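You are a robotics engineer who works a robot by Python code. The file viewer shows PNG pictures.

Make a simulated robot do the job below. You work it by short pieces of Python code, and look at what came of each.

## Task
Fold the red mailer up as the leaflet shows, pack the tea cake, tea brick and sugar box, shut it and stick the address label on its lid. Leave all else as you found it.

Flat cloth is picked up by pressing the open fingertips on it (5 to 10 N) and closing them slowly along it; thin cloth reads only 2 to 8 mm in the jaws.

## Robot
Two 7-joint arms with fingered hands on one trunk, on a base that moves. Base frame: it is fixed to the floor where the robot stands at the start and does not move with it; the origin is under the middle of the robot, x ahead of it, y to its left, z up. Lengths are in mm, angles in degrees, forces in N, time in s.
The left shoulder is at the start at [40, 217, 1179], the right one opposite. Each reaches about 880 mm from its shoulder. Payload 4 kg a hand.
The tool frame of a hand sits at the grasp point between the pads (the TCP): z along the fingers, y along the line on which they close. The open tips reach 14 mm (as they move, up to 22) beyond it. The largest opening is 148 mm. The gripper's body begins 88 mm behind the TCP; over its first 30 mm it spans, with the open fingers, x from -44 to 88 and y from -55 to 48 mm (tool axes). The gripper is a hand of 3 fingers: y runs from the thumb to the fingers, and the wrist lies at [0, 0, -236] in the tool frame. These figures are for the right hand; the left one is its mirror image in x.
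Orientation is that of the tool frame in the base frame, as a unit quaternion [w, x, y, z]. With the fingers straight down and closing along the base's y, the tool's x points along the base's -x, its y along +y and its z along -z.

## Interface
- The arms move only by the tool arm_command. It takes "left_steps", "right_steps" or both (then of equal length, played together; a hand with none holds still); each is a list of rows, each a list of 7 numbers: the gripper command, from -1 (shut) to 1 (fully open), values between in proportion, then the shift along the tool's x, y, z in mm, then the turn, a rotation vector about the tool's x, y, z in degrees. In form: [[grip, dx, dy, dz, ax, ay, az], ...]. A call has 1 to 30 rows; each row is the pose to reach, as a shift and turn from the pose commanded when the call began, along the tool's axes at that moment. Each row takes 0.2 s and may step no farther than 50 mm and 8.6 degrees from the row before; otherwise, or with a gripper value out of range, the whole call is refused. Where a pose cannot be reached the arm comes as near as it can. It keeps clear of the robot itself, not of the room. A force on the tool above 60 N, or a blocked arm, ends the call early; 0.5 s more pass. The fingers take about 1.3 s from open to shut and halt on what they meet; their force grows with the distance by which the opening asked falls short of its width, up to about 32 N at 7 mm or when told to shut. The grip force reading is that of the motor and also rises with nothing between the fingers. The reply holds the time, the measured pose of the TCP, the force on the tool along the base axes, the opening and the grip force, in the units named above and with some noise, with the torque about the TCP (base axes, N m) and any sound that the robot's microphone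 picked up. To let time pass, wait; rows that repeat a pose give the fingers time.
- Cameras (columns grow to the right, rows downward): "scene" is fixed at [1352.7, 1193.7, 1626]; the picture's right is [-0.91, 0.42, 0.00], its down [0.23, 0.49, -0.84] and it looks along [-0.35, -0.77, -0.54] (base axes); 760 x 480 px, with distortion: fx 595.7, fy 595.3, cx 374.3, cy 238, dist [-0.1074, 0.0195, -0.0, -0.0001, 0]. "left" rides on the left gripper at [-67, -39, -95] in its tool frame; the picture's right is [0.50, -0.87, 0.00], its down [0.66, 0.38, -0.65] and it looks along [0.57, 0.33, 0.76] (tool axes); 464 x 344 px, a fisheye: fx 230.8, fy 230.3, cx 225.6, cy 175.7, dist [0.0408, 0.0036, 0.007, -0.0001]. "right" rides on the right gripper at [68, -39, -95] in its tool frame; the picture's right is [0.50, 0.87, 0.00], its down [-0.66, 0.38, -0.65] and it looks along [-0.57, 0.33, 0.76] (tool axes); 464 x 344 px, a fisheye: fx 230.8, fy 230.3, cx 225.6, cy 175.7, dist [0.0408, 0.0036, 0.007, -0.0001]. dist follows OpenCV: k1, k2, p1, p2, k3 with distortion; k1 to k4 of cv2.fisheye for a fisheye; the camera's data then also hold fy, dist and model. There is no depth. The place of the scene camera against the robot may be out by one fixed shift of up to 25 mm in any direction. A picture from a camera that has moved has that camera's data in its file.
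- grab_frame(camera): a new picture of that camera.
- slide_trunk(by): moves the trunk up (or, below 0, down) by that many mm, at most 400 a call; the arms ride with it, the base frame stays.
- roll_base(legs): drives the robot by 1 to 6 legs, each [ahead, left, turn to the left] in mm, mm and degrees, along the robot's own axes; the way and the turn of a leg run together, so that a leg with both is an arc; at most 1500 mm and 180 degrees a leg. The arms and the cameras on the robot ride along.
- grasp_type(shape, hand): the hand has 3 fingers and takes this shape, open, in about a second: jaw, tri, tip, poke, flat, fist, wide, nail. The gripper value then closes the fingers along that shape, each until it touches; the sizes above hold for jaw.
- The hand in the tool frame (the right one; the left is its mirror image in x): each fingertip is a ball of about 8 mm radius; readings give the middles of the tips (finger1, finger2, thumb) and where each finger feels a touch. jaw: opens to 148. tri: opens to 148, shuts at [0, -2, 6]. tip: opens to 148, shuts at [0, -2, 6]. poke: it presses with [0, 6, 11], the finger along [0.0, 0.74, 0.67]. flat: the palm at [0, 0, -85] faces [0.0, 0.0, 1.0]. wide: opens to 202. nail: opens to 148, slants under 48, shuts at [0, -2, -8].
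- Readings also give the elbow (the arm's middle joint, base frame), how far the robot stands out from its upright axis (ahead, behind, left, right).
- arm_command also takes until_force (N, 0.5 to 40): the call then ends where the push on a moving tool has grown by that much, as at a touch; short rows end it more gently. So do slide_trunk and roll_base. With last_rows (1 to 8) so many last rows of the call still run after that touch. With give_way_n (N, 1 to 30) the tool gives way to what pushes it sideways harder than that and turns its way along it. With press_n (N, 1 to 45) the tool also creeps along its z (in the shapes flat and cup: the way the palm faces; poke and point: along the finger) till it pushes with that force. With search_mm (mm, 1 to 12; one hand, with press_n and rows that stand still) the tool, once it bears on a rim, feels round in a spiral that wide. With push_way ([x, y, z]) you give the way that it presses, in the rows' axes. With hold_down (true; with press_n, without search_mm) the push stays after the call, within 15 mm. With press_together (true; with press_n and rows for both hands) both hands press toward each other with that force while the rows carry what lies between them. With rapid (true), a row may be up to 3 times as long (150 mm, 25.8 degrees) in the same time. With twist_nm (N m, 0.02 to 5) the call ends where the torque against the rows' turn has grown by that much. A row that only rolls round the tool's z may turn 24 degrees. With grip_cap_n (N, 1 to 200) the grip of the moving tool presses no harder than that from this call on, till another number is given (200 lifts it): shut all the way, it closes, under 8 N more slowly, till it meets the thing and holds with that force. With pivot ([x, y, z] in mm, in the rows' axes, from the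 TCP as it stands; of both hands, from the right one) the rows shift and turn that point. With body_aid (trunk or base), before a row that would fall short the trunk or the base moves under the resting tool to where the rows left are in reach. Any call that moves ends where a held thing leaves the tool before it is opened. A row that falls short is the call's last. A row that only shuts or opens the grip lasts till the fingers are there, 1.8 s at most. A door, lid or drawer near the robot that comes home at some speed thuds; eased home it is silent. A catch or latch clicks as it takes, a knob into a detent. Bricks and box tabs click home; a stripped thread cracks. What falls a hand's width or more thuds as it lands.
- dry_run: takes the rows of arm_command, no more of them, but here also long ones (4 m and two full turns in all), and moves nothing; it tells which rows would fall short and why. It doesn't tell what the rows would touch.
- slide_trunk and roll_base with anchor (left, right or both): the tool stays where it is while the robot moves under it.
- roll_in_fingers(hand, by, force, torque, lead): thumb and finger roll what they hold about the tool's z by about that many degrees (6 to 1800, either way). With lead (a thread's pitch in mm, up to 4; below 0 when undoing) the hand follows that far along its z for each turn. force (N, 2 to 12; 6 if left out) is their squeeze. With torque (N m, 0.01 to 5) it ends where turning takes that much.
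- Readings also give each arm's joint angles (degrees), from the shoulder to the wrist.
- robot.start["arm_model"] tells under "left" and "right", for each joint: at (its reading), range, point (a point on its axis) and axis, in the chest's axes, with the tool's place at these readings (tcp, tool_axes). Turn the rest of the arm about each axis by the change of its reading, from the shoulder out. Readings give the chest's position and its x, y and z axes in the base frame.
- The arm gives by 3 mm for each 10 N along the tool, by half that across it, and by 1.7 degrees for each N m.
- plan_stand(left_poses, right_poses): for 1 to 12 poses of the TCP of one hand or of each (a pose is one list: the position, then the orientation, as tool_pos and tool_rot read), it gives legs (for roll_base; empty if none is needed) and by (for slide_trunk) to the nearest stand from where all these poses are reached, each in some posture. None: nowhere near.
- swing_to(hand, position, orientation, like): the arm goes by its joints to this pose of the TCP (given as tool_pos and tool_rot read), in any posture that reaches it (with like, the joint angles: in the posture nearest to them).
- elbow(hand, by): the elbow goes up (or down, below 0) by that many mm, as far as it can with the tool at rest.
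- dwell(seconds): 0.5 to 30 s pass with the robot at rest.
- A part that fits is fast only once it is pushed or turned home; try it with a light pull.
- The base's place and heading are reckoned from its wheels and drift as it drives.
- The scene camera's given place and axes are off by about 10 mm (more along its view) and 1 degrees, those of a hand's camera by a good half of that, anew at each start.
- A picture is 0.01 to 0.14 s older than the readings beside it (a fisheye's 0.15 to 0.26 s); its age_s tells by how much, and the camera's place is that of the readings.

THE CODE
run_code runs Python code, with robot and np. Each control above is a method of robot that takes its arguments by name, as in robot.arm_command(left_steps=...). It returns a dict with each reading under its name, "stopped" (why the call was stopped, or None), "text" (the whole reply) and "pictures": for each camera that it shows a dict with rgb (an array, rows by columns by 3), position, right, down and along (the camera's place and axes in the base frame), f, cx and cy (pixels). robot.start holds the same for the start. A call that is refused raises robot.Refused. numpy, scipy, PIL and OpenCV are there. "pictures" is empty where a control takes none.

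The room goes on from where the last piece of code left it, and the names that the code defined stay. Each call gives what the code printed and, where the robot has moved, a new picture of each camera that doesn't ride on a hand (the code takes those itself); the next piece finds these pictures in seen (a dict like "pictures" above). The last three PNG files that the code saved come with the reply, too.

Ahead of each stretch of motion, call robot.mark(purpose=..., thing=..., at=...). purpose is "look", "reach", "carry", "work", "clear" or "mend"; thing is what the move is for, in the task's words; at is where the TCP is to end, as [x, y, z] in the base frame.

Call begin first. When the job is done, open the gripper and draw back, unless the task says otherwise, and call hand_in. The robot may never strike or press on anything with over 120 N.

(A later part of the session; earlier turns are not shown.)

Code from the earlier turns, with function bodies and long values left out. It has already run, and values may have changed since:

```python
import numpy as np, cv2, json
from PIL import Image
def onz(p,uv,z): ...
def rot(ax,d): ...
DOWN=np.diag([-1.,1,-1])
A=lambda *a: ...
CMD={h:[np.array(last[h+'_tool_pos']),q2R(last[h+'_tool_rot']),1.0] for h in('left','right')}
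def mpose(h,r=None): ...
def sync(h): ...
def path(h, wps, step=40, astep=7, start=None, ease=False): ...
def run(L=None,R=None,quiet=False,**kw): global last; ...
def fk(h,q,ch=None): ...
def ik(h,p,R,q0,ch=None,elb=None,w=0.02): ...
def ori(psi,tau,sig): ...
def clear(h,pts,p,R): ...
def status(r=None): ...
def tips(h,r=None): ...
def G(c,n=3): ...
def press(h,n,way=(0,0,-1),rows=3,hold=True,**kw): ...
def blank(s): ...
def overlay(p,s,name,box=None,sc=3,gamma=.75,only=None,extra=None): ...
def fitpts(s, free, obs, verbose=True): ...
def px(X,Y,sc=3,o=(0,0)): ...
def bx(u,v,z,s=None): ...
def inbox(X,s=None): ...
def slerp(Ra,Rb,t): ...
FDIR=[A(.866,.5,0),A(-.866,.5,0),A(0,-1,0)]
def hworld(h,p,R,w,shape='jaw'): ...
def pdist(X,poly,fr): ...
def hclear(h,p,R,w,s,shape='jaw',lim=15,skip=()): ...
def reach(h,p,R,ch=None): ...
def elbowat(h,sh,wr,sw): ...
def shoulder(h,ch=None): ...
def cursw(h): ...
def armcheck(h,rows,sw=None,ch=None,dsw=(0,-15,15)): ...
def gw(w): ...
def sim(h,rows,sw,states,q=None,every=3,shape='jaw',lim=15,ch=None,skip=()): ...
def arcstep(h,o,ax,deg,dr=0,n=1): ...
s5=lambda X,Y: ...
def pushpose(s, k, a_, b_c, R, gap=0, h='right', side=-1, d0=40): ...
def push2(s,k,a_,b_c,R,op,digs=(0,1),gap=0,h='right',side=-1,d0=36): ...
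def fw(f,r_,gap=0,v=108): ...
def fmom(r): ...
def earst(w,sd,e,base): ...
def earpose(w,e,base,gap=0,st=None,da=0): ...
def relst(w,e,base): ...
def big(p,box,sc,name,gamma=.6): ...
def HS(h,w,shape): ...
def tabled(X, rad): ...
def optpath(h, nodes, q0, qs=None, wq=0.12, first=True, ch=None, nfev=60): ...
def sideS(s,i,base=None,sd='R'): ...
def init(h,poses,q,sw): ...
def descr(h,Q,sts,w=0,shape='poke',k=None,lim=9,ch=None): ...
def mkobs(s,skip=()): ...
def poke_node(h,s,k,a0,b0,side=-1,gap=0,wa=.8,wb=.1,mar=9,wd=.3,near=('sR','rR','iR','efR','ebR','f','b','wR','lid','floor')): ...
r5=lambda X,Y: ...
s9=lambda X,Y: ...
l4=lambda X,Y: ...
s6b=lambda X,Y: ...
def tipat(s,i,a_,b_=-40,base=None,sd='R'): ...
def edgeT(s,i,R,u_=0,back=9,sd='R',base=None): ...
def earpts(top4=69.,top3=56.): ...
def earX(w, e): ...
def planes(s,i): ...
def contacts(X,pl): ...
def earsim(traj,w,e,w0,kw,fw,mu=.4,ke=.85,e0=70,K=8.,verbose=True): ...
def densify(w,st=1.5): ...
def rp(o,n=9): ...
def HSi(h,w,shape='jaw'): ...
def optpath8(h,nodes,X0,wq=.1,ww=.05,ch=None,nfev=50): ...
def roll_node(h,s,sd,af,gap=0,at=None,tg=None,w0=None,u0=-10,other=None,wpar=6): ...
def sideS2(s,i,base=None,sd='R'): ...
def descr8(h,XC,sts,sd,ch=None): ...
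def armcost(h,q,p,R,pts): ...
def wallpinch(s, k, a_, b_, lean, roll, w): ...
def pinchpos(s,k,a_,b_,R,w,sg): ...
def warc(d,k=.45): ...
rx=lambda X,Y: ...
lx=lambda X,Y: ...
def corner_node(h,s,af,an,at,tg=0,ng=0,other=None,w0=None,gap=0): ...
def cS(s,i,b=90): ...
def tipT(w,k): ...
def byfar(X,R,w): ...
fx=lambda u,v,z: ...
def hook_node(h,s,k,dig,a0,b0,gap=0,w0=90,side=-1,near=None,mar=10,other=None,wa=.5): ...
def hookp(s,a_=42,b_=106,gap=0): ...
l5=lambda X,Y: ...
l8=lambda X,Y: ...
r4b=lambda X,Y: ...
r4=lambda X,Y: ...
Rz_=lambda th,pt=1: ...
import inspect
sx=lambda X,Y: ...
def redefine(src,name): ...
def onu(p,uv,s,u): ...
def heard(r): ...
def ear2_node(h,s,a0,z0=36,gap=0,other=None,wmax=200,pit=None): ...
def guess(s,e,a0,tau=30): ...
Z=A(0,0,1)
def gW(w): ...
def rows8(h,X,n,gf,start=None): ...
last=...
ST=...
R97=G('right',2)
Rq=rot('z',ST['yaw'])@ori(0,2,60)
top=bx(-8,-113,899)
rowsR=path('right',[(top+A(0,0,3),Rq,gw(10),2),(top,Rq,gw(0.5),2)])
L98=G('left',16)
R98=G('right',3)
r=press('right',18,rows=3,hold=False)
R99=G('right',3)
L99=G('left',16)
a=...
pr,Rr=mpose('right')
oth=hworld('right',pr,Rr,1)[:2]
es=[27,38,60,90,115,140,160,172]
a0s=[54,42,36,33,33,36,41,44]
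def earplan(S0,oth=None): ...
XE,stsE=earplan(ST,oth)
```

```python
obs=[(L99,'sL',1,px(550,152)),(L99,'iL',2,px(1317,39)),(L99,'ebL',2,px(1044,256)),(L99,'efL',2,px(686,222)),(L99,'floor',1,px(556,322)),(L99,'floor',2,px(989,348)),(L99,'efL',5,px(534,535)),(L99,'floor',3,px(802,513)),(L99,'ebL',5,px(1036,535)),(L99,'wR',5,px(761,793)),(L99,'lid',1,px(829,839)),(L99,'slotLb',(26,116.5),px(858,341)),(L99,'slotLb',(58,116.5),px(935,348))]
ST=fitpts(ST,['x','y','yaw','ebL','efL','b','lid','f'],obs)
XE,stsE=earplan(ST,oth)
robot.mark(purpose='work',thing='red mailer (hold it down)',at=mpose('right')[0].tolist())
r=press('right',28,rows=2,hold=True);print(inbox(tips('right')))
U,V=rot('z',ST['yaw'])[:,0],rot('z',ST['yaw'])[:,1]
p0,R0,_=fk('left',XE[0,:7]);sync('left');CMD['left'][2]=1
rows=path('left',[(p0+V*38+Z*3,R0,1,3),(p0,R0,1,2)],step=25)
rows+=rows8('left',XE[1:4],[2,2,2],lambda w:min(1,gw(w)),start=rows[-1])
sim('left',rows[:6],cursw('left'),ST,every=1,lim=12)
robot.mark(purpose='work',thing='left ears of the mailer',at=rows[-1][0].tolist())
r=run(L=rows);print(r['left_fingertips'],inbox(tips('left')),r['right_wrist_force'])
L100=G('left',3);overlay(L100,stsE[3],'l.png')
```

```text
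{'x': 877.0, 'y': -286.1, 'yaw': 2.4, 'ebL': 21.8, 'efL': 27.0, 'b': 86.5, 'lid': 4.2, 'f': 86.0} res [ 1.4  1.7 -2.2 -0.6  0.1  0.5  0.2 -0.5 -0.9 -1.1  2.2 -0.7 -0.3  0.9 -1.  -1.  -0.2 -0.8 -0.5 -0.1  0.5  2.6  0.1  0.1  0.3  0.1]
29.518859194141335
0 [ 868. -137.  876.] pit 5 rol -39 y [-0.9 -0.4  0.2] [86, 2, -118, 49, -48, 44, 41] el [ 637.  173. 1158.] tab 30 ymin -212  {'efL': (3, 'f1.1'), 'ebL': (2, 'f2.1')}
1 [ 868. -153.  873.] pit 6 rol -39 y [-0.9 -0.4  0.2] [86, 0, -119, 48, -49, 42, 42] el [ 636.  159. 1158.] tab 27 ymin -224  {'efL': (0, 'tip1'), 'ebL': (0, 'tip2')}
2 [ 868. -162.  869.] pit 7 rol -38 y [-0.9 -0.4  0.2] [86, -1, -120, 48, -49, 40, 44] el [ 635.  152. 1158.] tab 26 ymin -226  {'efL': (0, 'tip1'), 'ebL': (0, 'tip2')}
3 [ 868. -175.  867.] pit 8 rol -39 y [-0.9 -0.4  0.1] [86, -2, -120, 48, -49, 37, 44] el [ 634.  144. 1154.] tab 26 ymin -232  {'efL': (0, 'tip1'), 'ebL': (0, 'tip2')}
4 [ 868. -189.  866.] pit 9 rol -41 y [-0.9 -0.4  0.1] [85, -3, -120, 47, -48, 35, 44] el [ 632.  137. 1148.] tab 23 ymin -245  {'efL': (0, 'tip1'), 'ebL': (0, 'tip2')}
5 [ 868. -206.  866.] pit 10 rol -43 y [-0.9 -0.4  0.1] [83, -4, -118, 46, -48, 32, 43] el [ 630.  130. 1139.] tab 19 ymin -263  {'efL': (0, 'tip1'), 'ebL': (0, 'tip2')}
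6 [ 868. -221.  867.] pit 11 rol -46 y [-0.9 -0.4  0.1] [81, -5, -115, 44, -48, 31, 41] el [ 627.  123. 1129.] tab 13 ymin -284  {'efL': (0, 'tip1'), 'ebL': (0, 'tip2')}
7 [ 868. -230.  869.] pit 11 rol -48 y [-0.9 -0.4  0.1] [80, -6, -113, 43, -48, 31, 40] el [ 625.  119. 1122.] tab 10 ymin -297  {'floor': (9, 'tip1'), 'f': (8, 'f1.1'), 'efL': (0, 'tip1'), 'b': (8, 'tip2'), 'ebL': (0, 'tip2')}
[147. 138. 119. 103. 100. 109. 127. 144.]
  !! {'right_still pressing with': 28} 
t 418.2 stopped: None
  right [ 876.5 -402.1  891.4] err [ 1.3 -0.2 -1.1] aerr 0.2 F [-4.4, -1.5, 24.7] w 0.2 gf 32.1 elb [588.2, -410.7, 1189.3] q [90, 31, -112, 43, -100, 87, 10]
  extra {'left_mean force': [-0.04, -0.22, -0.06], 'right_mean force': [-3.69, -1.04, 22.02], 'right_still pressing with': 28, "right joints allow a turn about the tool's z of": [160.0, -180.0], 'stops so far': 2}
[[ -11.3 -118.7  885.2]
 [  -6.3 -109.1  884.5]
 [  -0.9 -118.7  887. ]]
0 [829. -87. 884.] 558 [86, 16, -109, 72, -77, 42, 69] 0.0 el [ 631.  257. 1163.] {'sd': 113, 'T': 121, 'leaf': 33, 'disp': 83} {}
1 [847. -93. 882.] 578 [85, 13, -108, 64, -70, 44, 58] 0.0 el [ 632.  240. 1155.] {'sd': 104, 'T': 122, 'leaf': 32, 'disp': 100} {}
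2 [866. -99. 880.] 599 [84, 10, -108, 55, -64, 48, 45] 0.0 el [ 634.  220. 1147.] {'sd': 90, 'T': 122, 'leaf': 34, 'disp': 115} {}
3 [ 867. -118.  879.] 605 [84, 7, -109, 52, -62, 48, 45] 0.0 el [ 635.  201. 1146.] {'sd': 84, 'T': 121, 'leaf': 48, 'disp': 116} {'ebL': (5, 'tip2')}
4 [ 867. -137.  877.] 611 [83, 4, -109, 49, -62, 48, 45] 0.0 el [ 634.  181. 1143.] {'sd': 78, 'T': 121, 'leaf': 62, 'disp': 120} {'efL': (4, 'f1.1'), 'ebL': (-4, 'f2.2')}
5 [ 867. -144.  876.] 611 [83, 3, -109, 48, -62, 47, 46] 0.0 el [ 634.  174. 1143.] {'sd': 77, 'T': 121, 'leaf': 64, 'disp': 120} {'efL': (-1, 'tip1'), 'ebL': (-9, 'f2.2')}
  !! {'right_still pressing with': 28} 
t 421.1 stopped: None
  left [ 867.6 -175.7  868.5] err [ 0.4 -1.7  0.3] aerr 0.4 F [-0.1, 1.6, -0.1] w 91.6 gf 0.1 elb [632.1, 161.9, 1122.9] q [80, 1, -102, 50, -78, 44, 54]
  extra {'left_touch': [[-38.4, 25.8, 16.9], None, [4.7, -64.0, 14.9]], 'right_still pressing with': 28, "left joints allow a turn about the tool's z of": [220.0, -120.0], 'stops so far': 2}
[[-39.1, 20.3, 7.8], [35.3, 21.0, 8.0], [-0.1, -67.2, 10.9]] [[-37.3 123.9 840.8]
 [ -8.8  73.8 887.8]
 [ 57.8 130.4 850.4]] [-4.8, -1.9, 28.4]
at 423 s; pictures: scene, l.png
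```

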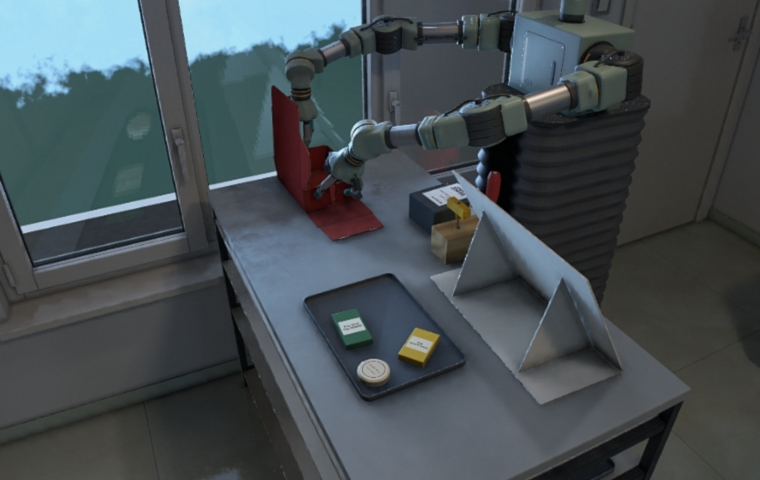

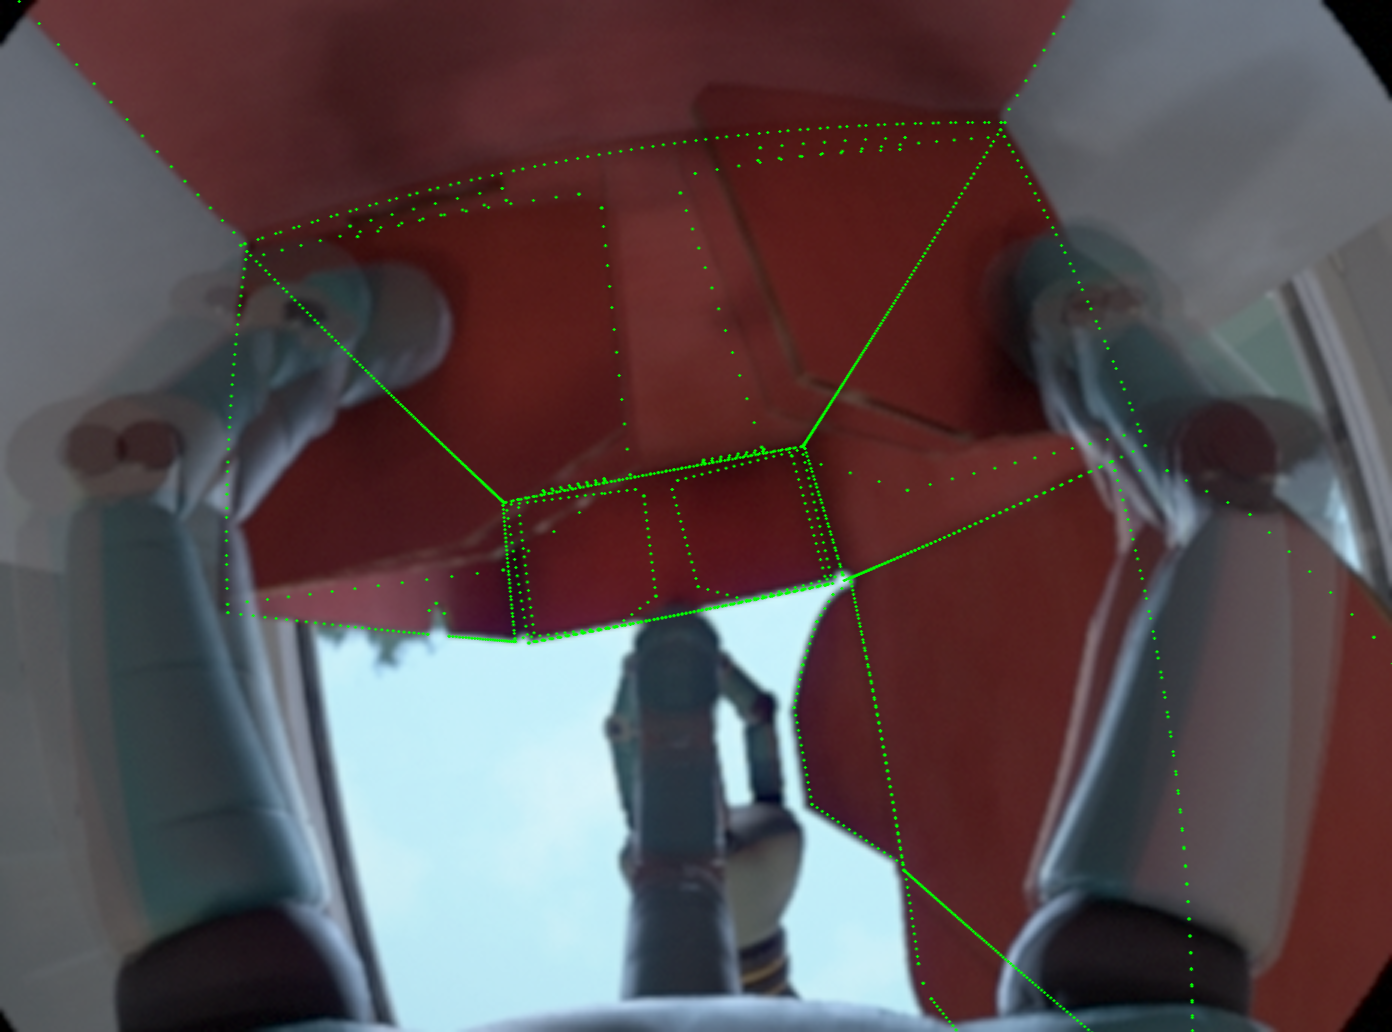

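```python
rows=rows8('left',XE[4:],[2,2,2,2],lambda w:min(1,gw(w)))
rows+=[rows[-1]]*2
robot.mark(purpose='work',thing='left ears of the mailer',at=rows[-1][0].tolist())
r=run(L=rows);print(r['left_fingertips'],inbox(tips('left')),r['right_wrist_force'],r['left_mean force'])
L101=G('left',1);overlay(L101,stsE[-1],'l.png');R101=G('right',2);S101=G('scene',2);big(S101,(250,90,470,250),6,'s.png',.6)
```

```text
!! {'right_still pressing with': 28} 
t 425.3 stopped: None
  left [ 869.7 -229.1  868.6] err [ 2.4  0.6 -1.4] aerr 0.8 F [0.2, 4.6, 0.3] w 143.8 gf 0.0 elb [623.2, 130.8, 1095.2] q [75, -4, -97, 45, -77, 37, 51]
  extra {'left_mean force': [0.05, 5.95, 1.68], 'left_touch': [[-73.6, 47.4, 4.3], None, [4.9, -85.4, 13.4]], 'right_mean force': [-3.54, -2.83, 27.26], 'right_still pressing with': 28, "left joints allow a turn about the tool's z of": [220.0, -130.0], 'stops so far': 2}
[[-69.8, 39.4, 6.0], [68.4, 39.3, 5.8], [-0.2, -78.2, 6.3]] [[-63.4  78.2 817.6]
 [-16.7  -1.  920.8]
 [ 68.1  82.1 854.4]] [-3.6, -2.7, 26.8] [0.05, 5.95, 1.68]
at 425 s; pictures: scene, l.png, s.png
```

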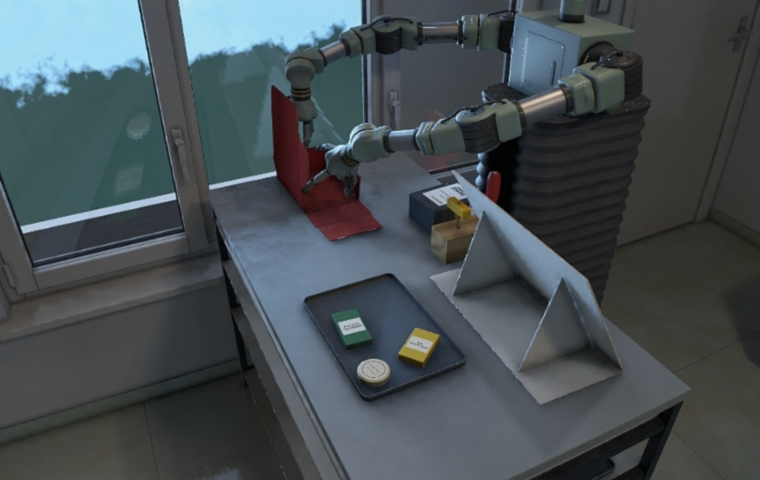

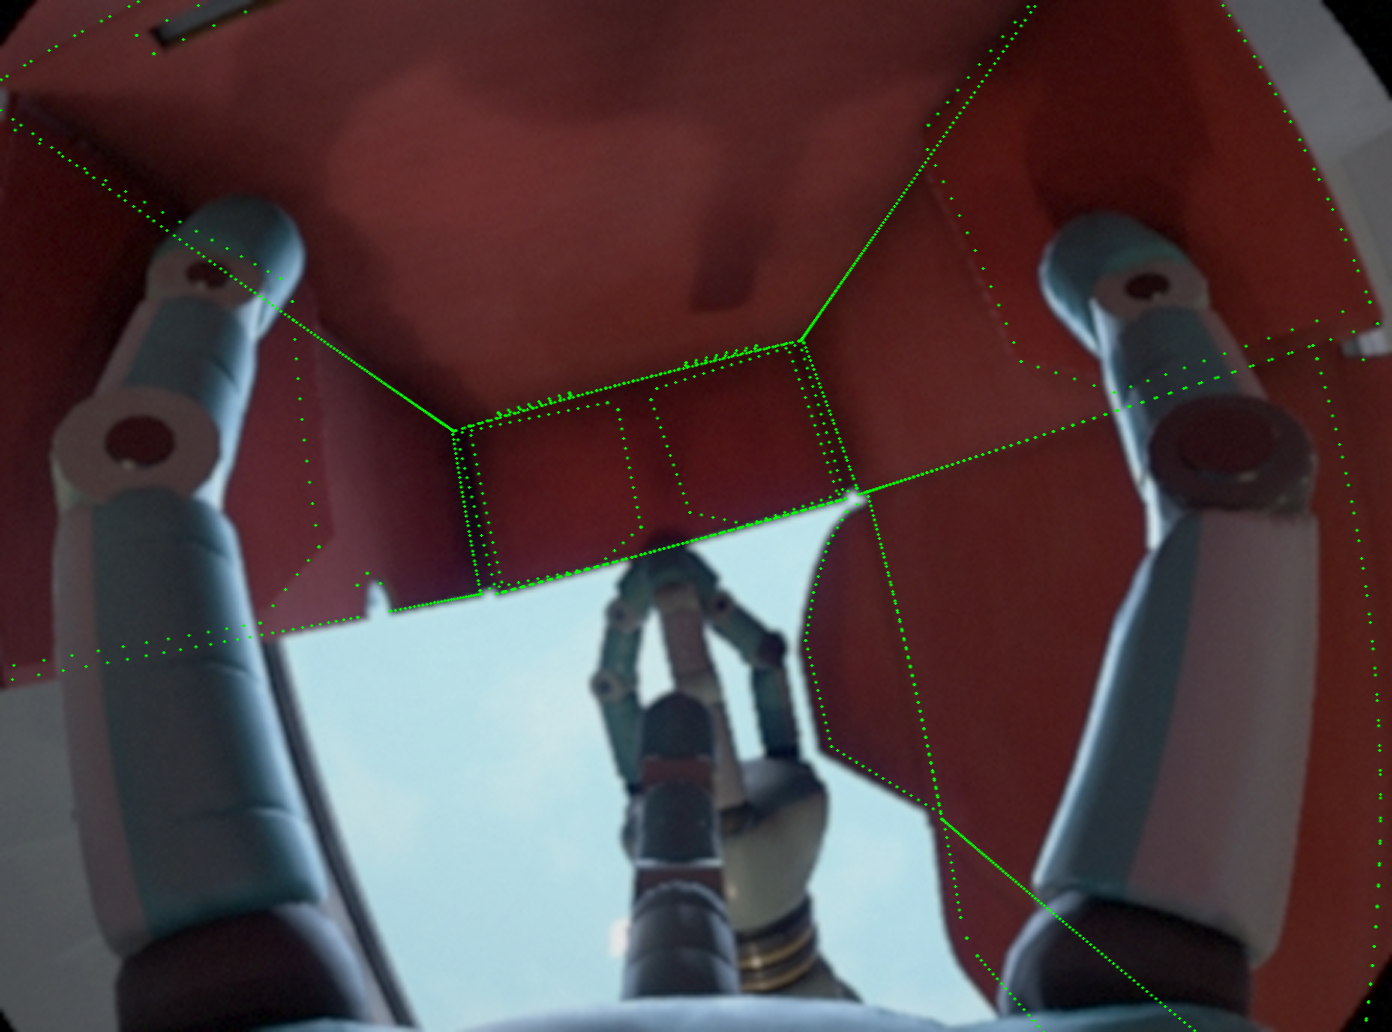

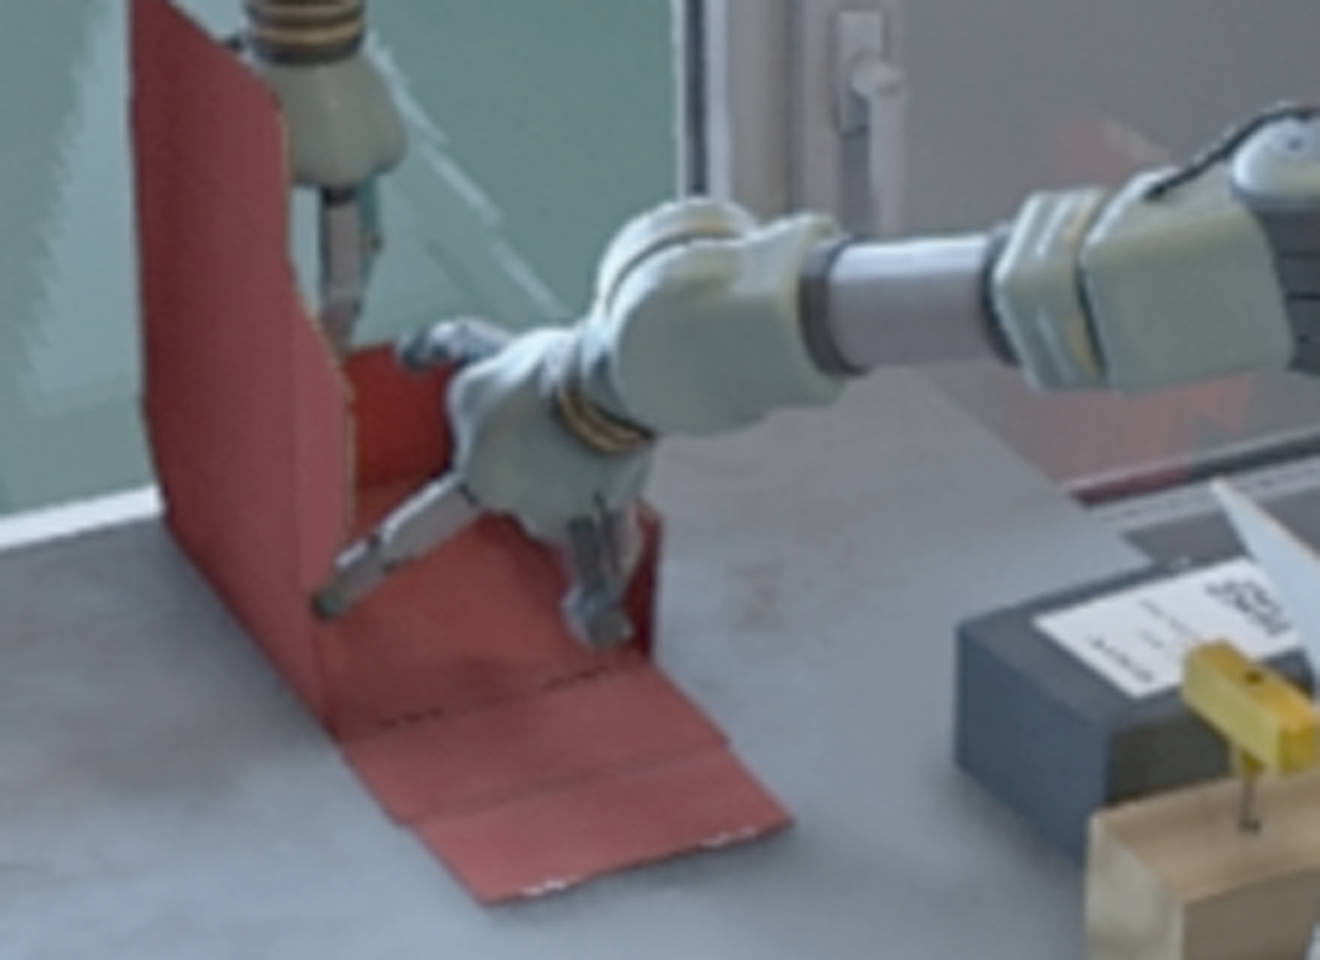

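```python
NEARL=('sL','rL','iL','efL','ebL','f','b','wL','lid','floor')
def gen_node(h,s,con,w0=None,ww=.12,other=None,mar=8,near=NEARL,extra=None,low=None,tab=6):
    ob=mkobs(s);_,tag=HS(h,0,'jaw');idx={d:np.where(tag=='tip%d'%d)[0][0] for d in range(3)}
    dist={d:np.isin(tag,['tip%d'%d,'f%d.2'%d]) for d in range(3)};mid={d:tag=='f%d.1'%d for d in range(3)};prox={d:tag=='f%d.0'%d for d in range(3)}
    M={k:np.full(len(tag),mar*1.) for k in near}
    for (ds,k,side,a0,wa,b0,wb,gap) in con:
        grp=[k]+({'iL':[],'sL':['rL','efL','ebL','iL']}.get(k,[]))
        for kk in grp:
            for d in ds: M[kk][dist[d]]=np.minimum(M[kk][dist[d]],min(gap,mar));M[kk][mid[d]]=np.minimum(M[kk][mid[d]],min(gap+1,mar));M[kk][prox[d]]=np.minimum(M[kk][prox[d]],4)
    for kk,ds,v in (low or []):
        for d in ds: M[kk][dist[d]|mid[d]|prox[d]]=np.minimum(M[kk][dist[d]|mid[d]|prox[d]],v)
    def r(p,R,w):
        S_,_=HSi(h,w);X=S_[:,:3]@R.T+p;rad=S_[:,3];out=[[max(0,w-146),max(0,4-w),0 if w0 is None else ww*(w-w0)]];DD={kk:pdist(X,*ob[kk])-rad for kk in near}
        for (ds,k,side,a0,wa,b0,wb,gap) in con:
            o,a,b,n=ob[k][1];C=np.array([X[idx[d]]-o for d in ds]);dn=side*(C@n)-(10.2 if side<0 else 8)-gap
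            m=np.any([dist[d] for d in ds],axis=0)
            out.append(np.r_[wa*((C@a).mean()-a0),wa*.5*(C@a-(C@a).mean()),wb*((C@b).mean()-b0),.25*dn,3*np.minimum(0,dn),1.2*(DD[k][m].min()-gap)])
        for kk in near: out.append(.9*np.maximum(0,M[kk]-DD[kk]))
        out.append(.6*np.maximum(0,tab-tabled(X,rad)))
        if other is not None: out.append(.5*np.maximum(0,15-(np.linalg.norm(X[:,None]-other[0][None],axis=2)-other[1][None]).min(1)+rad))
        if extra: out.append(extra(p,R,w))
        return np.concatenate(out)
    return r
def tilt(s,t):
    # box tipped by t about its right bottom edge
    d=dict(s);piv=bx(0,-125.2,800,s);o=A(s['x'],s['y'],802.2);Rz=rot('z',s['yaw']);o2=piv+Rz@rot('x',t)@Rz.T@(o-piv);d.update(x=o2[0],y=o2[1],z=o2[2],roll=t,pitch=0);return d
def rep8(h,X,sts,lim=7):
    for j,(x,s) in enumerate(zip(X,sts)):
        p,R,pts=fk(h,x[:7]);Xs,rad,tag=hworld(h,p,R,x[7]);z=(rot('z',-s['yaw'])@R)[:,2];F=blank(s)[1];c=clear(h,pts,p,R)
        f=lambda d,k:[int(round((p+R@tipT(x[7],d)-F[k][0])@e)) for e in F[k][1:]]
        print(j,(s.get('sL'),s.get('iL')),p.round(),'fw %d sd %d w %d'%(np.degrees(np.arcsin(z[0])),np.degrees(np.arctan2(-z[1],-z[2])),x[7]),x[:7].round().astype(int).tolist(),'lead',f(0,'iL'),'pair',f(1,'iL'),f(2,'iL'),'tab',int(tabled(Xs,rad).min()),'lf',c['leaf'],'sd',c['sd'],'dp',c['disp'],hclear(h,p,R,x[7],s,'jaw',lim))
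S0=dict(ST,efL=90,ebL=90,sL=0,iL=0)
seq=[(tilt(S0,6),92,8),(tilt(S0,6),58,8)]+[(dict(S0,sL=s,iL=i),56,0) for s,i in((14,12),(32,18),(52,18),(72,18),(89,22),(90,42),(90,62))]
sts=[s for s,_,_ in seq]
nodes=[gen_node('left',s,[((1,2),'iL',-1,a,.6,-8,.15,g)],w0=44,other=oth) for s,a,g in seq]
R0=fk('left',XE[2,:7])[1];X0=[];q=XE[2,:7]
for s,a,g in seq:
    o,aa,b,n=blank(s)[1]['iL'];p=o+aa*a-b*8-n*(12+g)-R0@(tipT(44,1)+tipT(44,2))/2
    q,err,pts=ik('left',p,R0,q,elb=elbowat('left',shoulder('left'),p-236*R0[:,2],cursw('left')));X0.append(np.r_[q,44])
XH,c=optpath8('left',nodes,X0,ww=.02,wq=.12);print(c);rep8('left',XH,sts);stsH=sts
```

```text
620.264897953362
0 (0, 0) [863.  -4. 839.] fw 8 sd 40 w 45 [74, 24, -95, 63, -79, 48, 45] lead [55, -3, 13] pair [84, -28, -24] [89, 25, -18] tab 13 lf -42 sd 88 dp 89 {'iL': (5, 'tip0')}
1 (0, 0) [854. -27. 833.] fw 7 sd 42 w 44 [71, 22, -91, 63, -82, 49, 49] lead [33, -11, 9] pair [60, -38, -27] [66, 15, -23] tab 7 lf -31 sd 71 dp 81 {'iL': (1, 'tip0')}
2 (14, 12) [853. -35. 849.] fw 6 sd 39 w 43 [74, 21, -91, 65, -86, 52, 50] lead [39, -14, 26] pair [55, -38, -17] [60, 13, -12] tab 23 lf -19 sd 79 dp 86 {'iL': (-1, 'f2.1')}
3 (32, 18) [857. -58. 894.] fw 7 sd 39 w 43 [79, 19, -92, 67, -89, 54, 54] lead [54, -12, 32] pair [52, -34, -15] [59, 17, -10] tab 68 lf 3 sd 95 dp 113 {'iL': (0, 'tip2')}
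4 (52, 18) [858. -93. 929.] fw 7 sd 39 w 43 [82, 15, -92, 66, -90, 56, 58] lead [70, -13, 31] pair [52, -34, -12] [60, 17, -10] tab 103 lf 34 sd 100 dp 135 {'iL': (0, 'tip2')}
5 (72, 18) [ 860. -137.  949.] fw 7 sd 39 w 43 [84, 9, -91, 61, -90, 58, 60] lead [84, -13, 25] pair [52, -35, -10] [60, 17, -10] tab 123 lf 61 sd 97 dp 148 {'iL': (0, 'tip1')}
6 (89, 22) [ 860. -180.  953.] fw 7 sd 39 w 43 [84, 2, -92, 54, -90, 58, 60] lead [94, -14, 11] pair [52, -36, -10] [60, 16, -13] tab 127 lf 74 sd 93 dp 154 {'iL': (0, 'tip1')}
7 (90, 42) [ 863. -202.  947.] fw 7 sd 39 w 43 [84, -2, -92, 49, -89, 58, 58] lead [100, -13, -5] pair [53, -34, -10] [59, 17, -16] tab 121 lf 86 sd 90 dp 156 {'iL': (0, 'tip1')}
8 (90, 62) [ 862. -218.  935.] fw 7 sd 39 w 43 [83, -5, -92, 44, -87, 57, 56] lead [100, -14, -22] pair [54, -35, -10] [58, 16, -17] tab 108 lf 97 sd 86 dp 155 {'iL': (0, 'tip1')}
at 425 s; pictures: none, as the robot has not moved
```

```python
redefine(inspect.getsource(clear).replace('def clear','def clearf').replace("int(min(np","float(min(np"),'clearf')
redefine(inspect.getsource(armcost).replace("c=clear(h","c=clearf(h").replace(".3*max(0,30-c[k])",".5*max(0,25-c[k])").replace("50-q[3]","46-q[3]"),'armcost')
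def initX(h,seq,R0,w,ds,b0,q,sw,k='iL'):
    X0=[]
    for s,a,g in seq:
        o,aa,b,n=blank(s)[1][k];p=o+aa*a+b*b0-n*(12+g)-R0@np.mean([tipT(w,d) for d in ds],axis=0)
        q,err,pts=ik(h,p,R0,q,elb=elbowat(h,shoulder(h),p-236*R0[:,2],sw));X0.append(np.r_[q,w])
    return X0
def oriL(fw,sd,roll=0,s=None):
    s=s or ST
    for sig in range(0,360,30):
        Rt=rot('z',sig)@DOWN
        if (Rt@FDIR[0])@A(0,-1,0)>.99: break
    return rot('z',s['yaw'])@rot('x',-sd)@rot('y',-fw)@rot('z',roll)@Rt
seq=[(tilt(S0,8),92,8),(tilt(S0,8),60,6)]+[(dict(S0,sL=s,iL=i),57,0) for s,i in((20,14),(36,18),(54,18),(72,18),(89,22),(90,40),(90,56))]
sts=[s for s,_,_ in seq]
nodes=[gen_node('left',s,[((1,2),'iL',-1,a,.6,-15,.1,g)],w0=44,other=oth) for s,a,g in seq]
XH,c=optpath8('left',nodes,initX('left',seq,oriL(8,30),44,(1,2),-15,XE[2,:7],45),ww=.02,wq=.12);print(c);rep8('left',XH,sts);stsH=sts
print([fk('left',x[:7])[2][3].round() for x in XH])
```

```text
34.56363061264073
0 (0, 0) [850.  -7. 857.] fw 4 sd 30 w 55 [96, 13, -137, 65, -35, 38, 45] lead [48, -11, 16] pair [85, -48, -18] [94, 14, -18] tab 33 lf 24 sd 141 dp 96 {}
1 (0, 0) [844. -31. 848.] fw 5 sd 33 w 64 [94, 12, -135, 66, -33, 34, 39] lead [21, -21, 14] pair [64, -57, -28] [68, 13, -24] tab 21 lf 22 sd 128 dp 83 {'iL': (5, 'f2.1')}
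2 (20, 14) [849. -43. 867.] fw 5 sd 36 w 47 [95, 12, -133, 65, -30, 35, 36] lead [42, -18, 32] pair [55, -45, -13] [60, 10, -12] tab 42 lf 27 sd 135 dp 95 {'iL': (0, 'f2.2')}
3 (36, 18) [853. -65. 904.] fw 3 sd 39 w 42 [97, 11, -132, 64, -27, 39, 34] lead [59, -15, 34] pair [55, -40, -10] [58, 11, -10] tab 81 lf 51 sd 155 dp 118 {'iL': (0, 'tip1')}
4 (54, 18) [854. -97. 933.] fw 2 sd 41 w 43 [99, 8, -131, 61, -25, 43, 34] lead [74, -15, 30] pair [56, -40, -10] [58, 11, -11] tab 110 lf 80 sd 167 dp 132 {'iL': (0, 'tip1')}
5 (72, 18) [ 856. -136.  951.] fw 2 sd 42 w 43 [99, 3, -131, 56, -23, 44, 34] lead [87, -15, 22] pair [56, -40, -10] [58, 12, -11] tab 127 lf 107 sd 165 dp 143 {'iL': (0, 'tip1')}
6 (89, 22) [ 853. -180.  955.] fw 2 sd 44 w 43 [97, -2, -130, 51, -21, 44, 34] lead [97, -19, 8] pair [56, -45, -10] [58, 7, -12] tab 131 lf 127 sd 156 dp 143 {'iL': (0, 'tip1')}
7 (90, 40) [ 856. -200.  949.] fw 2 sd 45 w 43 [96, -5, -130, 48, -19, 44, 34] lead [101, -18, -8] pair [57, -43, -10] [57, 8, -13] tab 124 lf 128 sd 147 dp 144 {'iL': (0, 'tip1')}
8 (90, 56) [ 855. -214.  939.] fw 3 sd 45 w 43 [94, -7, -131, 45, -18, 44, 34] lead [101, -19, -20] pair [57, -45, -10] [57, 7, -13] tab 114 lf 129 sd 139 dp 141 {'iL': (0, 'tip1')}
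[array([ 633.,  245., 1213.]), array([ 635.,  239., 1200.]), array([ 634.,  240., 1204.]), array([ 635.,  232., 1220.]), array([ 636.,  210., 1230.]), array([ 636.,  181., 1232.]), array([ 634.,  147., 1224.]), array([ 632.,  129., 1213.]), array([ 630.,  116., 1203.])]
at 425 s; pictures: none, as the robot has not moved
```

```python
def seq2():
    T=tilt(S0,7)
    return [(T,84,-80,8),(T,58,-52,5)]+[(dict(S0,sL=s,iL=i),56,b,0) for s,i,b in((18,14,-50),(36,18,-48),(54,18,-46),(72,18,-44),(89,22,-42),(90,40,-42),(90,56,-42))]
seq=seq2();sts=[s[0] for s in seq]
def leafx(p,R,w):
    wr=p-236*R[:,2];return [.25*max(0,wr[1]-45)]
nodes=[gen_node('left',s,[((1,),'iL',-1,a,.6,b,.4,g)],w0=50,other=oth,extra=leafx) for s,a,b,g in seq]
X0=[];q=XE[2,:7]
for j,(s,a,b_,g) in enumerate(seq):
    R0=oriL(np.interp(j,[1,6],[26,14]),np.interp(j,[1,6],[18,34]));o,aa,b,n=blank(s)[1]['iL'];p=o+aa*a+b*b_-n*(12+g)-R0@tipT(50,1)
    q,err,pts=ik('left',p,R0,q,elb=elbowat('left',shoulder('left'),p-236*R0[:,2],15));X0.append(np.r_[q,50])
XH2,c=optpath8('left',nodes,X0,ww=.05,wq=.12);print(c);rep8('left',XH2,sts);stsH2=sts
print([fk('left',x[:7])[2][3].round() for x in XH2]);print(cursw('left'))
armcheck('left',[(*fk('left',x[:7])[:2],0) for x in XH2],sw=10,dsw=(-20,-10,0,10,20,30))
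armcheck('left',[(*fk('left',x[:7])[:2],0) for x in XH],sw=10,dsw=(-20,-10,0,10,20,30))
```

```text
22.232961579025947
0 (0, 0) [806. -25. 860.] fw 29 sd 22 w 56 [89, 21, -116, 100, -151, 55, 107] lead [29, -69, 16] pair [81, -76, -18] [74, -26, 19] tab 26 lf 58 sd 71 dp 29 {}
1 (0, 0) [825. -43. 855.] fw 31 sd 27 w 56 [85, 21, -113, 96, -153, 49, 108] lead [11, -51, 15] pair [60, -56, -23] [56, -7, 15] tab 18 lf 45 sd 61 dp 35 {'iL': (3, 'f1.1')}
2 (18, 14) [832. -50. 876.] fw 31 sd 30 w 52 [85, 21, -111, 96, -153, 48, 110] lead [32, -44, 43] pair [56, -50, -11] [71, -3, 23] tab 40 lf 47 sd 70 dp 51 {'iL': (0, 'f1.1')}
3 (36, 18) [835. -71. 919.] fw 32 sd 35 w 52 [86, 22, -107, 98, -151, 48, 112] lead [60, -40, 48] pair [56, -47, -10] [85, -1, 12] tab 81 lf 57 sd 90 dp 81 {'iL': (0, 'tip1')}
4 (54, 18) [839. -99. 948.] fw 32 sd 39 w 52 [87, 19, -103, 96, -149, 49, 115] lead [83, -35, 41] pair [56, -46, -10] [91, 2, -4] tab 110 lf 67 sd 106 dp 106 {'iL': (0, 'tip1')}
5 (72, 18) [ 844. -136.  964.] fw 31 sd 41 w 50 [87, 15, -100, 92, -147, 48, 119] lead [99, -30, 26] pair [56, -43, -10] [87, 4, -19] tab 127 lf 71 sd 114 dp 120 {'iL': (0, 'tip1')}
6 (89, 22) [ 848. -177.  967.] fw 31 sd 43 w 49 [85, 10, -98, 86, -146, 47, 122] lead [109, -26, 4] pair [56, -42, -10] [78, 6, -32] tab 131 lf 63 sd 101 dp 121 {'iL': (0, 'tip1')}
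7 (90, 40) [ 851. -195.  959.] fw 30 sd 43 w 49 [83, 7, -97, 82, -145, 47, 124] lead [109, -22, -16] pair [56, -42, -10] [65, 7, -38] tab 124 lf 60 sd 88 dp 118 {'iL': (0, 'tip1')}
8 (90, 56) [ 853. -207.  948.] fw 29 sd 43 w 49 [82, 5, -97, 79, -143, 46, 126] lead [103, -18, -32] pair [56, -42, -10] [52, 7, -38] tab 114 lf 59 sd 77 dp 114 {'iL': (0, 'tip1')}
[array([ 624.,  289., 1174.]), array([ 622.,  288., 1151.]), array([ 621.,  292., 1154.]), array([ 622.,  293., 1166.]), array([ 626.,  279., 1170.]), array([ 632.,  253., 1169.]), array([ 635.,  218., 1160.]), array([ 635.,  200., 1151.]), array([ 634.,  187., 1141.])]
-0.3426191989716884
left reach 462 537 [(-10, {'sd': 20, 'T': 51, 'leaf': 32, 'disp': 29}), (0, {'sd': 37, 'T': 58, 'leaf': 35, 'disp': 29}), (10, {'sd': 52, 'T': 61, 'leaf': 41, 'disp': 29}), (20, {'sd': 66, 'T': 61, 'leaf': 49, 'disp': 29}), (30, {'sd': 77, 'T': 61, 'leaf': 59, 'disp': 29}), (40, {'sd': 86, 'T': 61, 'leaf': 72, 'disp': 29})]
left reach 574 617 [(-10, {'sd': 61, 'T': 76, 'leaf': -16, 'disp': 83}), (0, {'sd': 77, 'T': 88, 'leaf': -15, 'disp': 83}), (10, {'sd': 93, 'T': 99, 'leaf': -9, 'disp': 83}), (20, {'sd': 108, 'T': 104, 'leaf': -1, 'disp': 83}), (30, {'sd': 119, 'T': 104, 'leaf': 8, 'disp': 83}), (40, {'sd': 127, 'T': 104, 'leaf': 19, 'disp': 83})]
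at 425 s; pictures: none, as the robot has not moved
```

```python
U,V=rot('z',ST['yaw'])[:,0],rot('z',ST['yaw'])[:,1]
ph,Rh,_=fk('left',XH2[0,:7]);wait=ph-U*8+V*10
P=[fk('left',x[:7])[:2] for x in XE];sync('left');CMD['left'][2]=gw(144)
rows=path('left',[(P[6][0],P[6][1],gw(120),1),(P[4][0]+Z*3,P[4][1],gw(92),2),(P[2][0]+V*10+Z*8,P[2][1],gw(75),1),(wait-V*55+U*28+Z*14,slerp(P[2][1],Rh,.6),gw(60),3),(wait,Rh,gw(56),3)],step=32,astep=6)
sim('left',rows,np.linspace(0,15,len(rows)),S0,every=1,lim=12)
robot.mark(purpose='reach',thing='left side panel of the mailer',at=wait.tolist())
r=run(L=rows);status();print(r['right_wrist_force'],inbox(tips('left')))
L102=G('left',4);S102=G('scene',3);overlay(L102,S0,'l.png');overlay(S102,S0,'s.png',(250,90,470,250),6,.6)
```

```text
0 [ 867. -220.  868.] 618 [75, -4, -97, 44, -77, 39, 49] 0.0 el [ 620.  133. 1099.] {'sd': 35, 'T': 95, 'leaf': 77, 'disp': 124} {'f': (9, 'f1.0'), 'efL': (-11, 'f1.0'), 'ebL': (-1, 'f2.1')}
1 [ 867. -204.  869.] 615 [76, -2, -97, 46, -79, 42, 51] 0.0 el [ 624.  143. 1107.] {'sd': 41, 'T': 99, 'leaf': 71, 'disp': 125} {'efL': (-9, 'f1.1'), 'ebL': (-8, 'f2.1')}
2 [ 867. -188.  870.] 613 [78, 0, -98, 48, -81, 45, 53] 0.0 el [ 627.  152. 1114.] {'sd': 47, 'T': 104, 'leaf': 67, 'disp': 125} {'efL': (-7, 'f1.2'), 'ebL': (-8, 'f2.2')}
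3 [ 867. -169.  874.] 609 [79, 2, -99, 50, -81, 47, 53] 0.0 el [ 629.  167. 1120.] {'sd': 54, 'T': 108, 'leaf': 61, 'disp': 123} {'efL': (2, 'tip1'), 'ebL': (2, 'tip2')}
4 [ 866. -151.  879.] 606 [80, 4, -99, 51, -80, 49, 52] 0.0 el [ 631.  180. 1127.] {'sd': 62, 'T': 114, 'leaf': 57, 'disp': 121} {}
5 [ 857. -130.  877.] 582 [82, 8, -101, 62, -90, 46, 64] 0.0 el [ 633.  209. 1136.] {'sd': 76, 'T': 116, 'leaf': 52, 'disp': 105} {}
6 [ 847. -110.  876.] 559 [83, 12, -103, 71, -102, 45, 74] 0.0 el [ 632.  234. 1143.] {'sd': 91, 'T': 115, 'leaf': 47, 'disp': 90} {}
7 [838. -90. 875.] 535 [84, 15, -104, 79, -114, 46, 82] 0.0 el [ 629.  254. 1149.] {'sd': 97, 'T': 111, 'leaf': 44, 'disp': 76} {}
8 [828. -70. 874.] 512 [85, 18, -106, 87, -125, 48, 90] 0.0 el [ 627.  271. 1154.] {'sd': 93, 'T': 106, 'leaf': 46, 'disp': 64} {}
9 [818. -52. 869.] 491 [85, 20, -108, 93, -135, 51, 95] 0.0 el [ 623.  285. 1156.] {'sd': 84, 'T': 87, 'leaf': 47, 'disp': 51} {}
10 [808. -34. 865.] 471 [85, 22, -110, 98, -144, 55, 100] 0.0 el [ 620.  297. 1157.] {'sd': 73, 'T': 69, 'leaf': 51, 'disp': 39} {}
11 [798. -16. 860.] 451 [86, 24, -112, 103, -153, 59, 103] 0.0 el [ 617.  307. 1158.] {'sd': 59, 'T': 50, 'leaf': 55, 'disp': 24} {}
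  !! {'right_still pressing with': 28} 
t 429.1 stopped: None
  left [799.1 -19.6 857.6] err [ 1.5 -3.9 -2.6] aerr 0.9 F [-0.3, 0.5, -0.5] w 56.2 gf 0.1 elb [632.3, 274.5, 1208.8] q [95, 18, -126, 103, -152, 48, 121]
  extra {'right_still pressing with': 28, "left joints allow a turn about the tool's z of": [320.0, -100.0], 'stops so far': 2}
left {'sd': 78, 'T': 53, 'leaf': 72, 'disp': 23, 'ymin': -40}
right {'sd': 480, 'T': 500, 'leaf': 579, 'disp': 366, 'ymin': -505}
[-2.9, -1.5, 26.7] [[-83.3 289.1 831.7]
 [-75.6 233.6 859.6]
 [-32.4 278.9 866.8]]
at 429 s; pictures: scene, l.png, s.png
```

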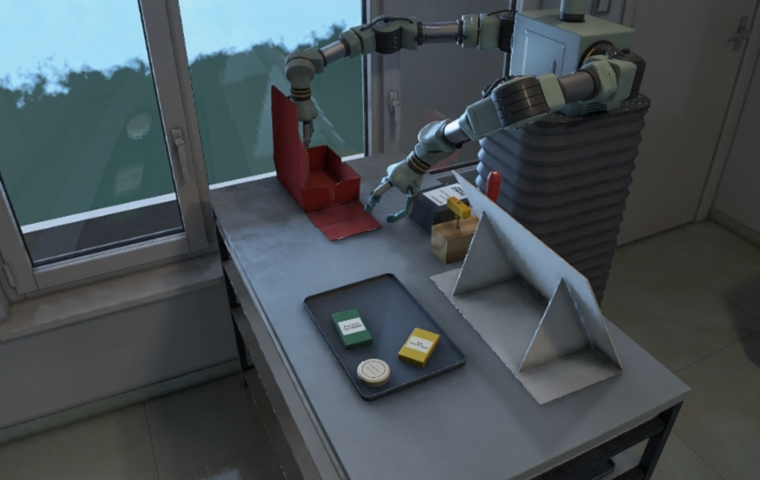

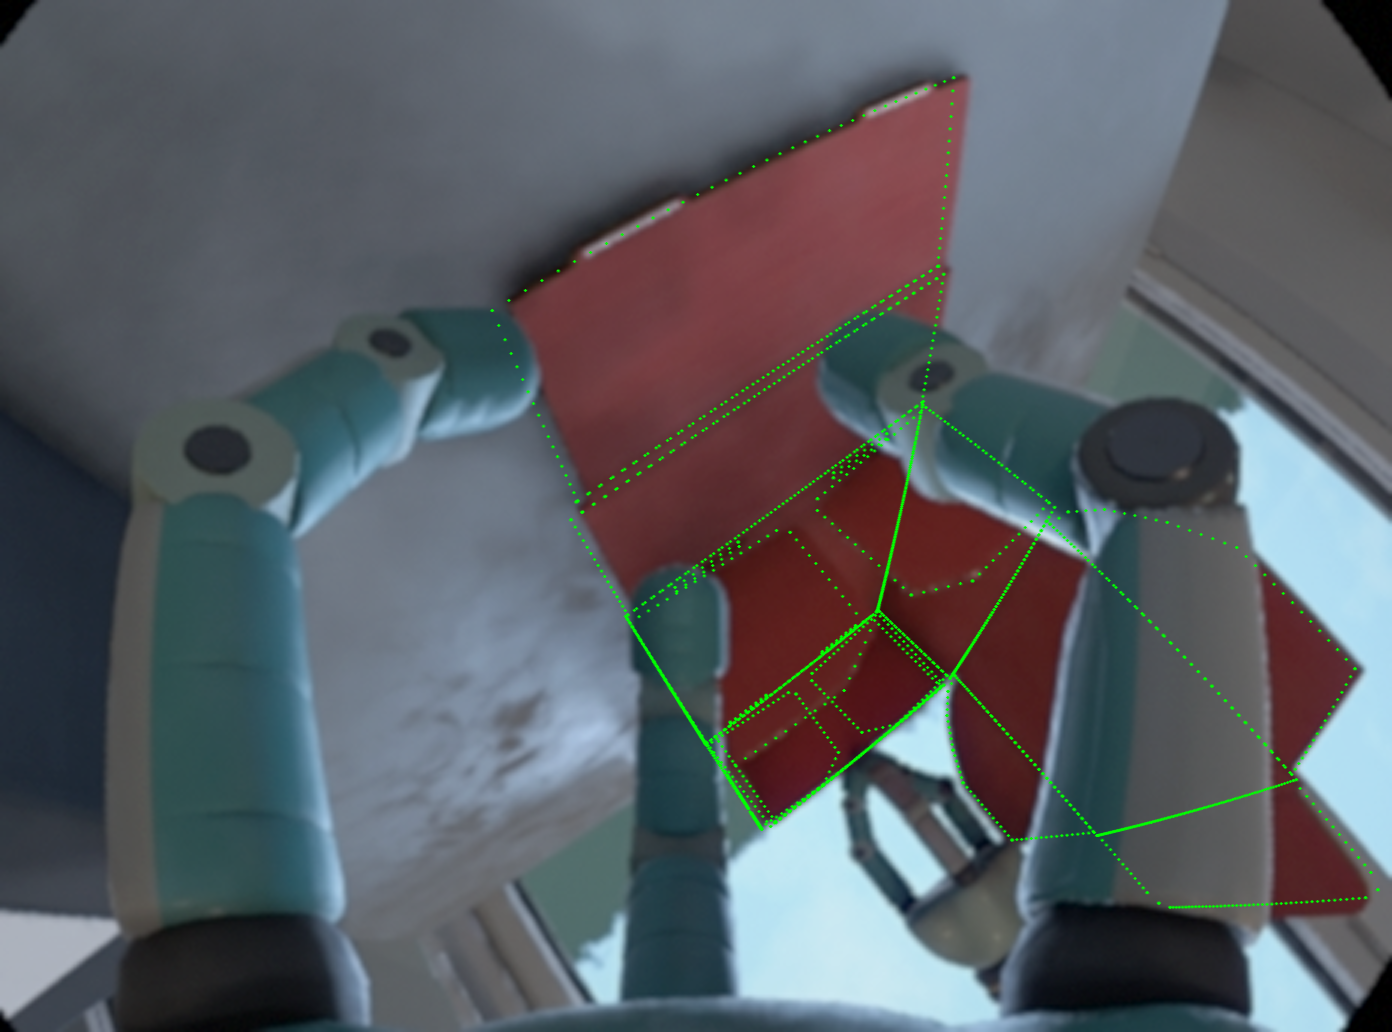

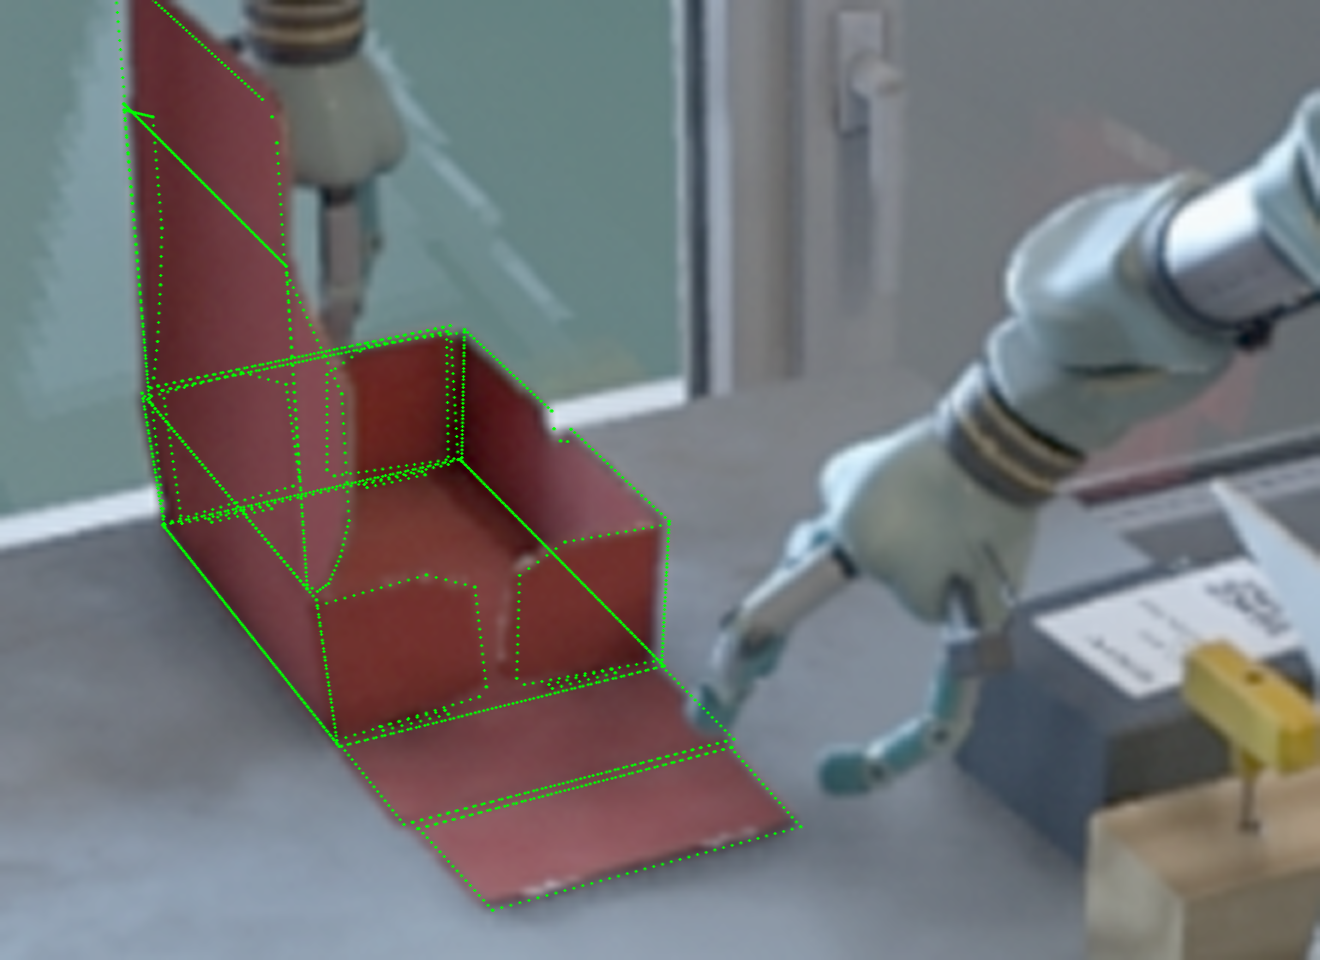

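```python
sync('right');pr,Rr=mpose('right');g_=CMD['right'][2]
rows=path('right',[(pr-V*10,Rr,g_,5)]);rows+=[rows[-1]]
robot.mark(purpose='work',thing='red mailer (tip its left end up)',at=rows[-1][0].tolist())
r=run(R=rows,press_n=18,push_way=(Rr.T@A(0,0,-1)).tolist(),hold_down=True);print(inbox(tips('right')),r['left_wrist_force'])
L103=G('left',3);S103=G('scene',3);T7=tilt(S0,7);overlay(L103,T7,'l.png');overlay(S103,T7,'s.png',(250,90,470,250),6,.6)
```

```text
!! {'right_still pressing with': 18} 
t 430.5 stopped: None
  right [ 876.9 -408.5  892. ] err [0.5 4.1 0.4] aerr 0.6 F [-1.7, 1.3, 18.3] w 0.2 gf 32.3 elb [590.8, -414.6, 1188.0] q [90, 31, -111, 41, -99, 88, 8]
  extra {'right_still pressing with': 18, "right joints allow a turn about the tool's z of": [160.0, -180.0], 'stops so far': 2}
[[ -11.1 -125.   887.6]
 [  -6.2 -115.5  885.2]
 [  -1.2 -124.7  888.2]] [-0.8, -0.9, 0.7]
at 430 s; pictures: scene, l.png, s.png
```

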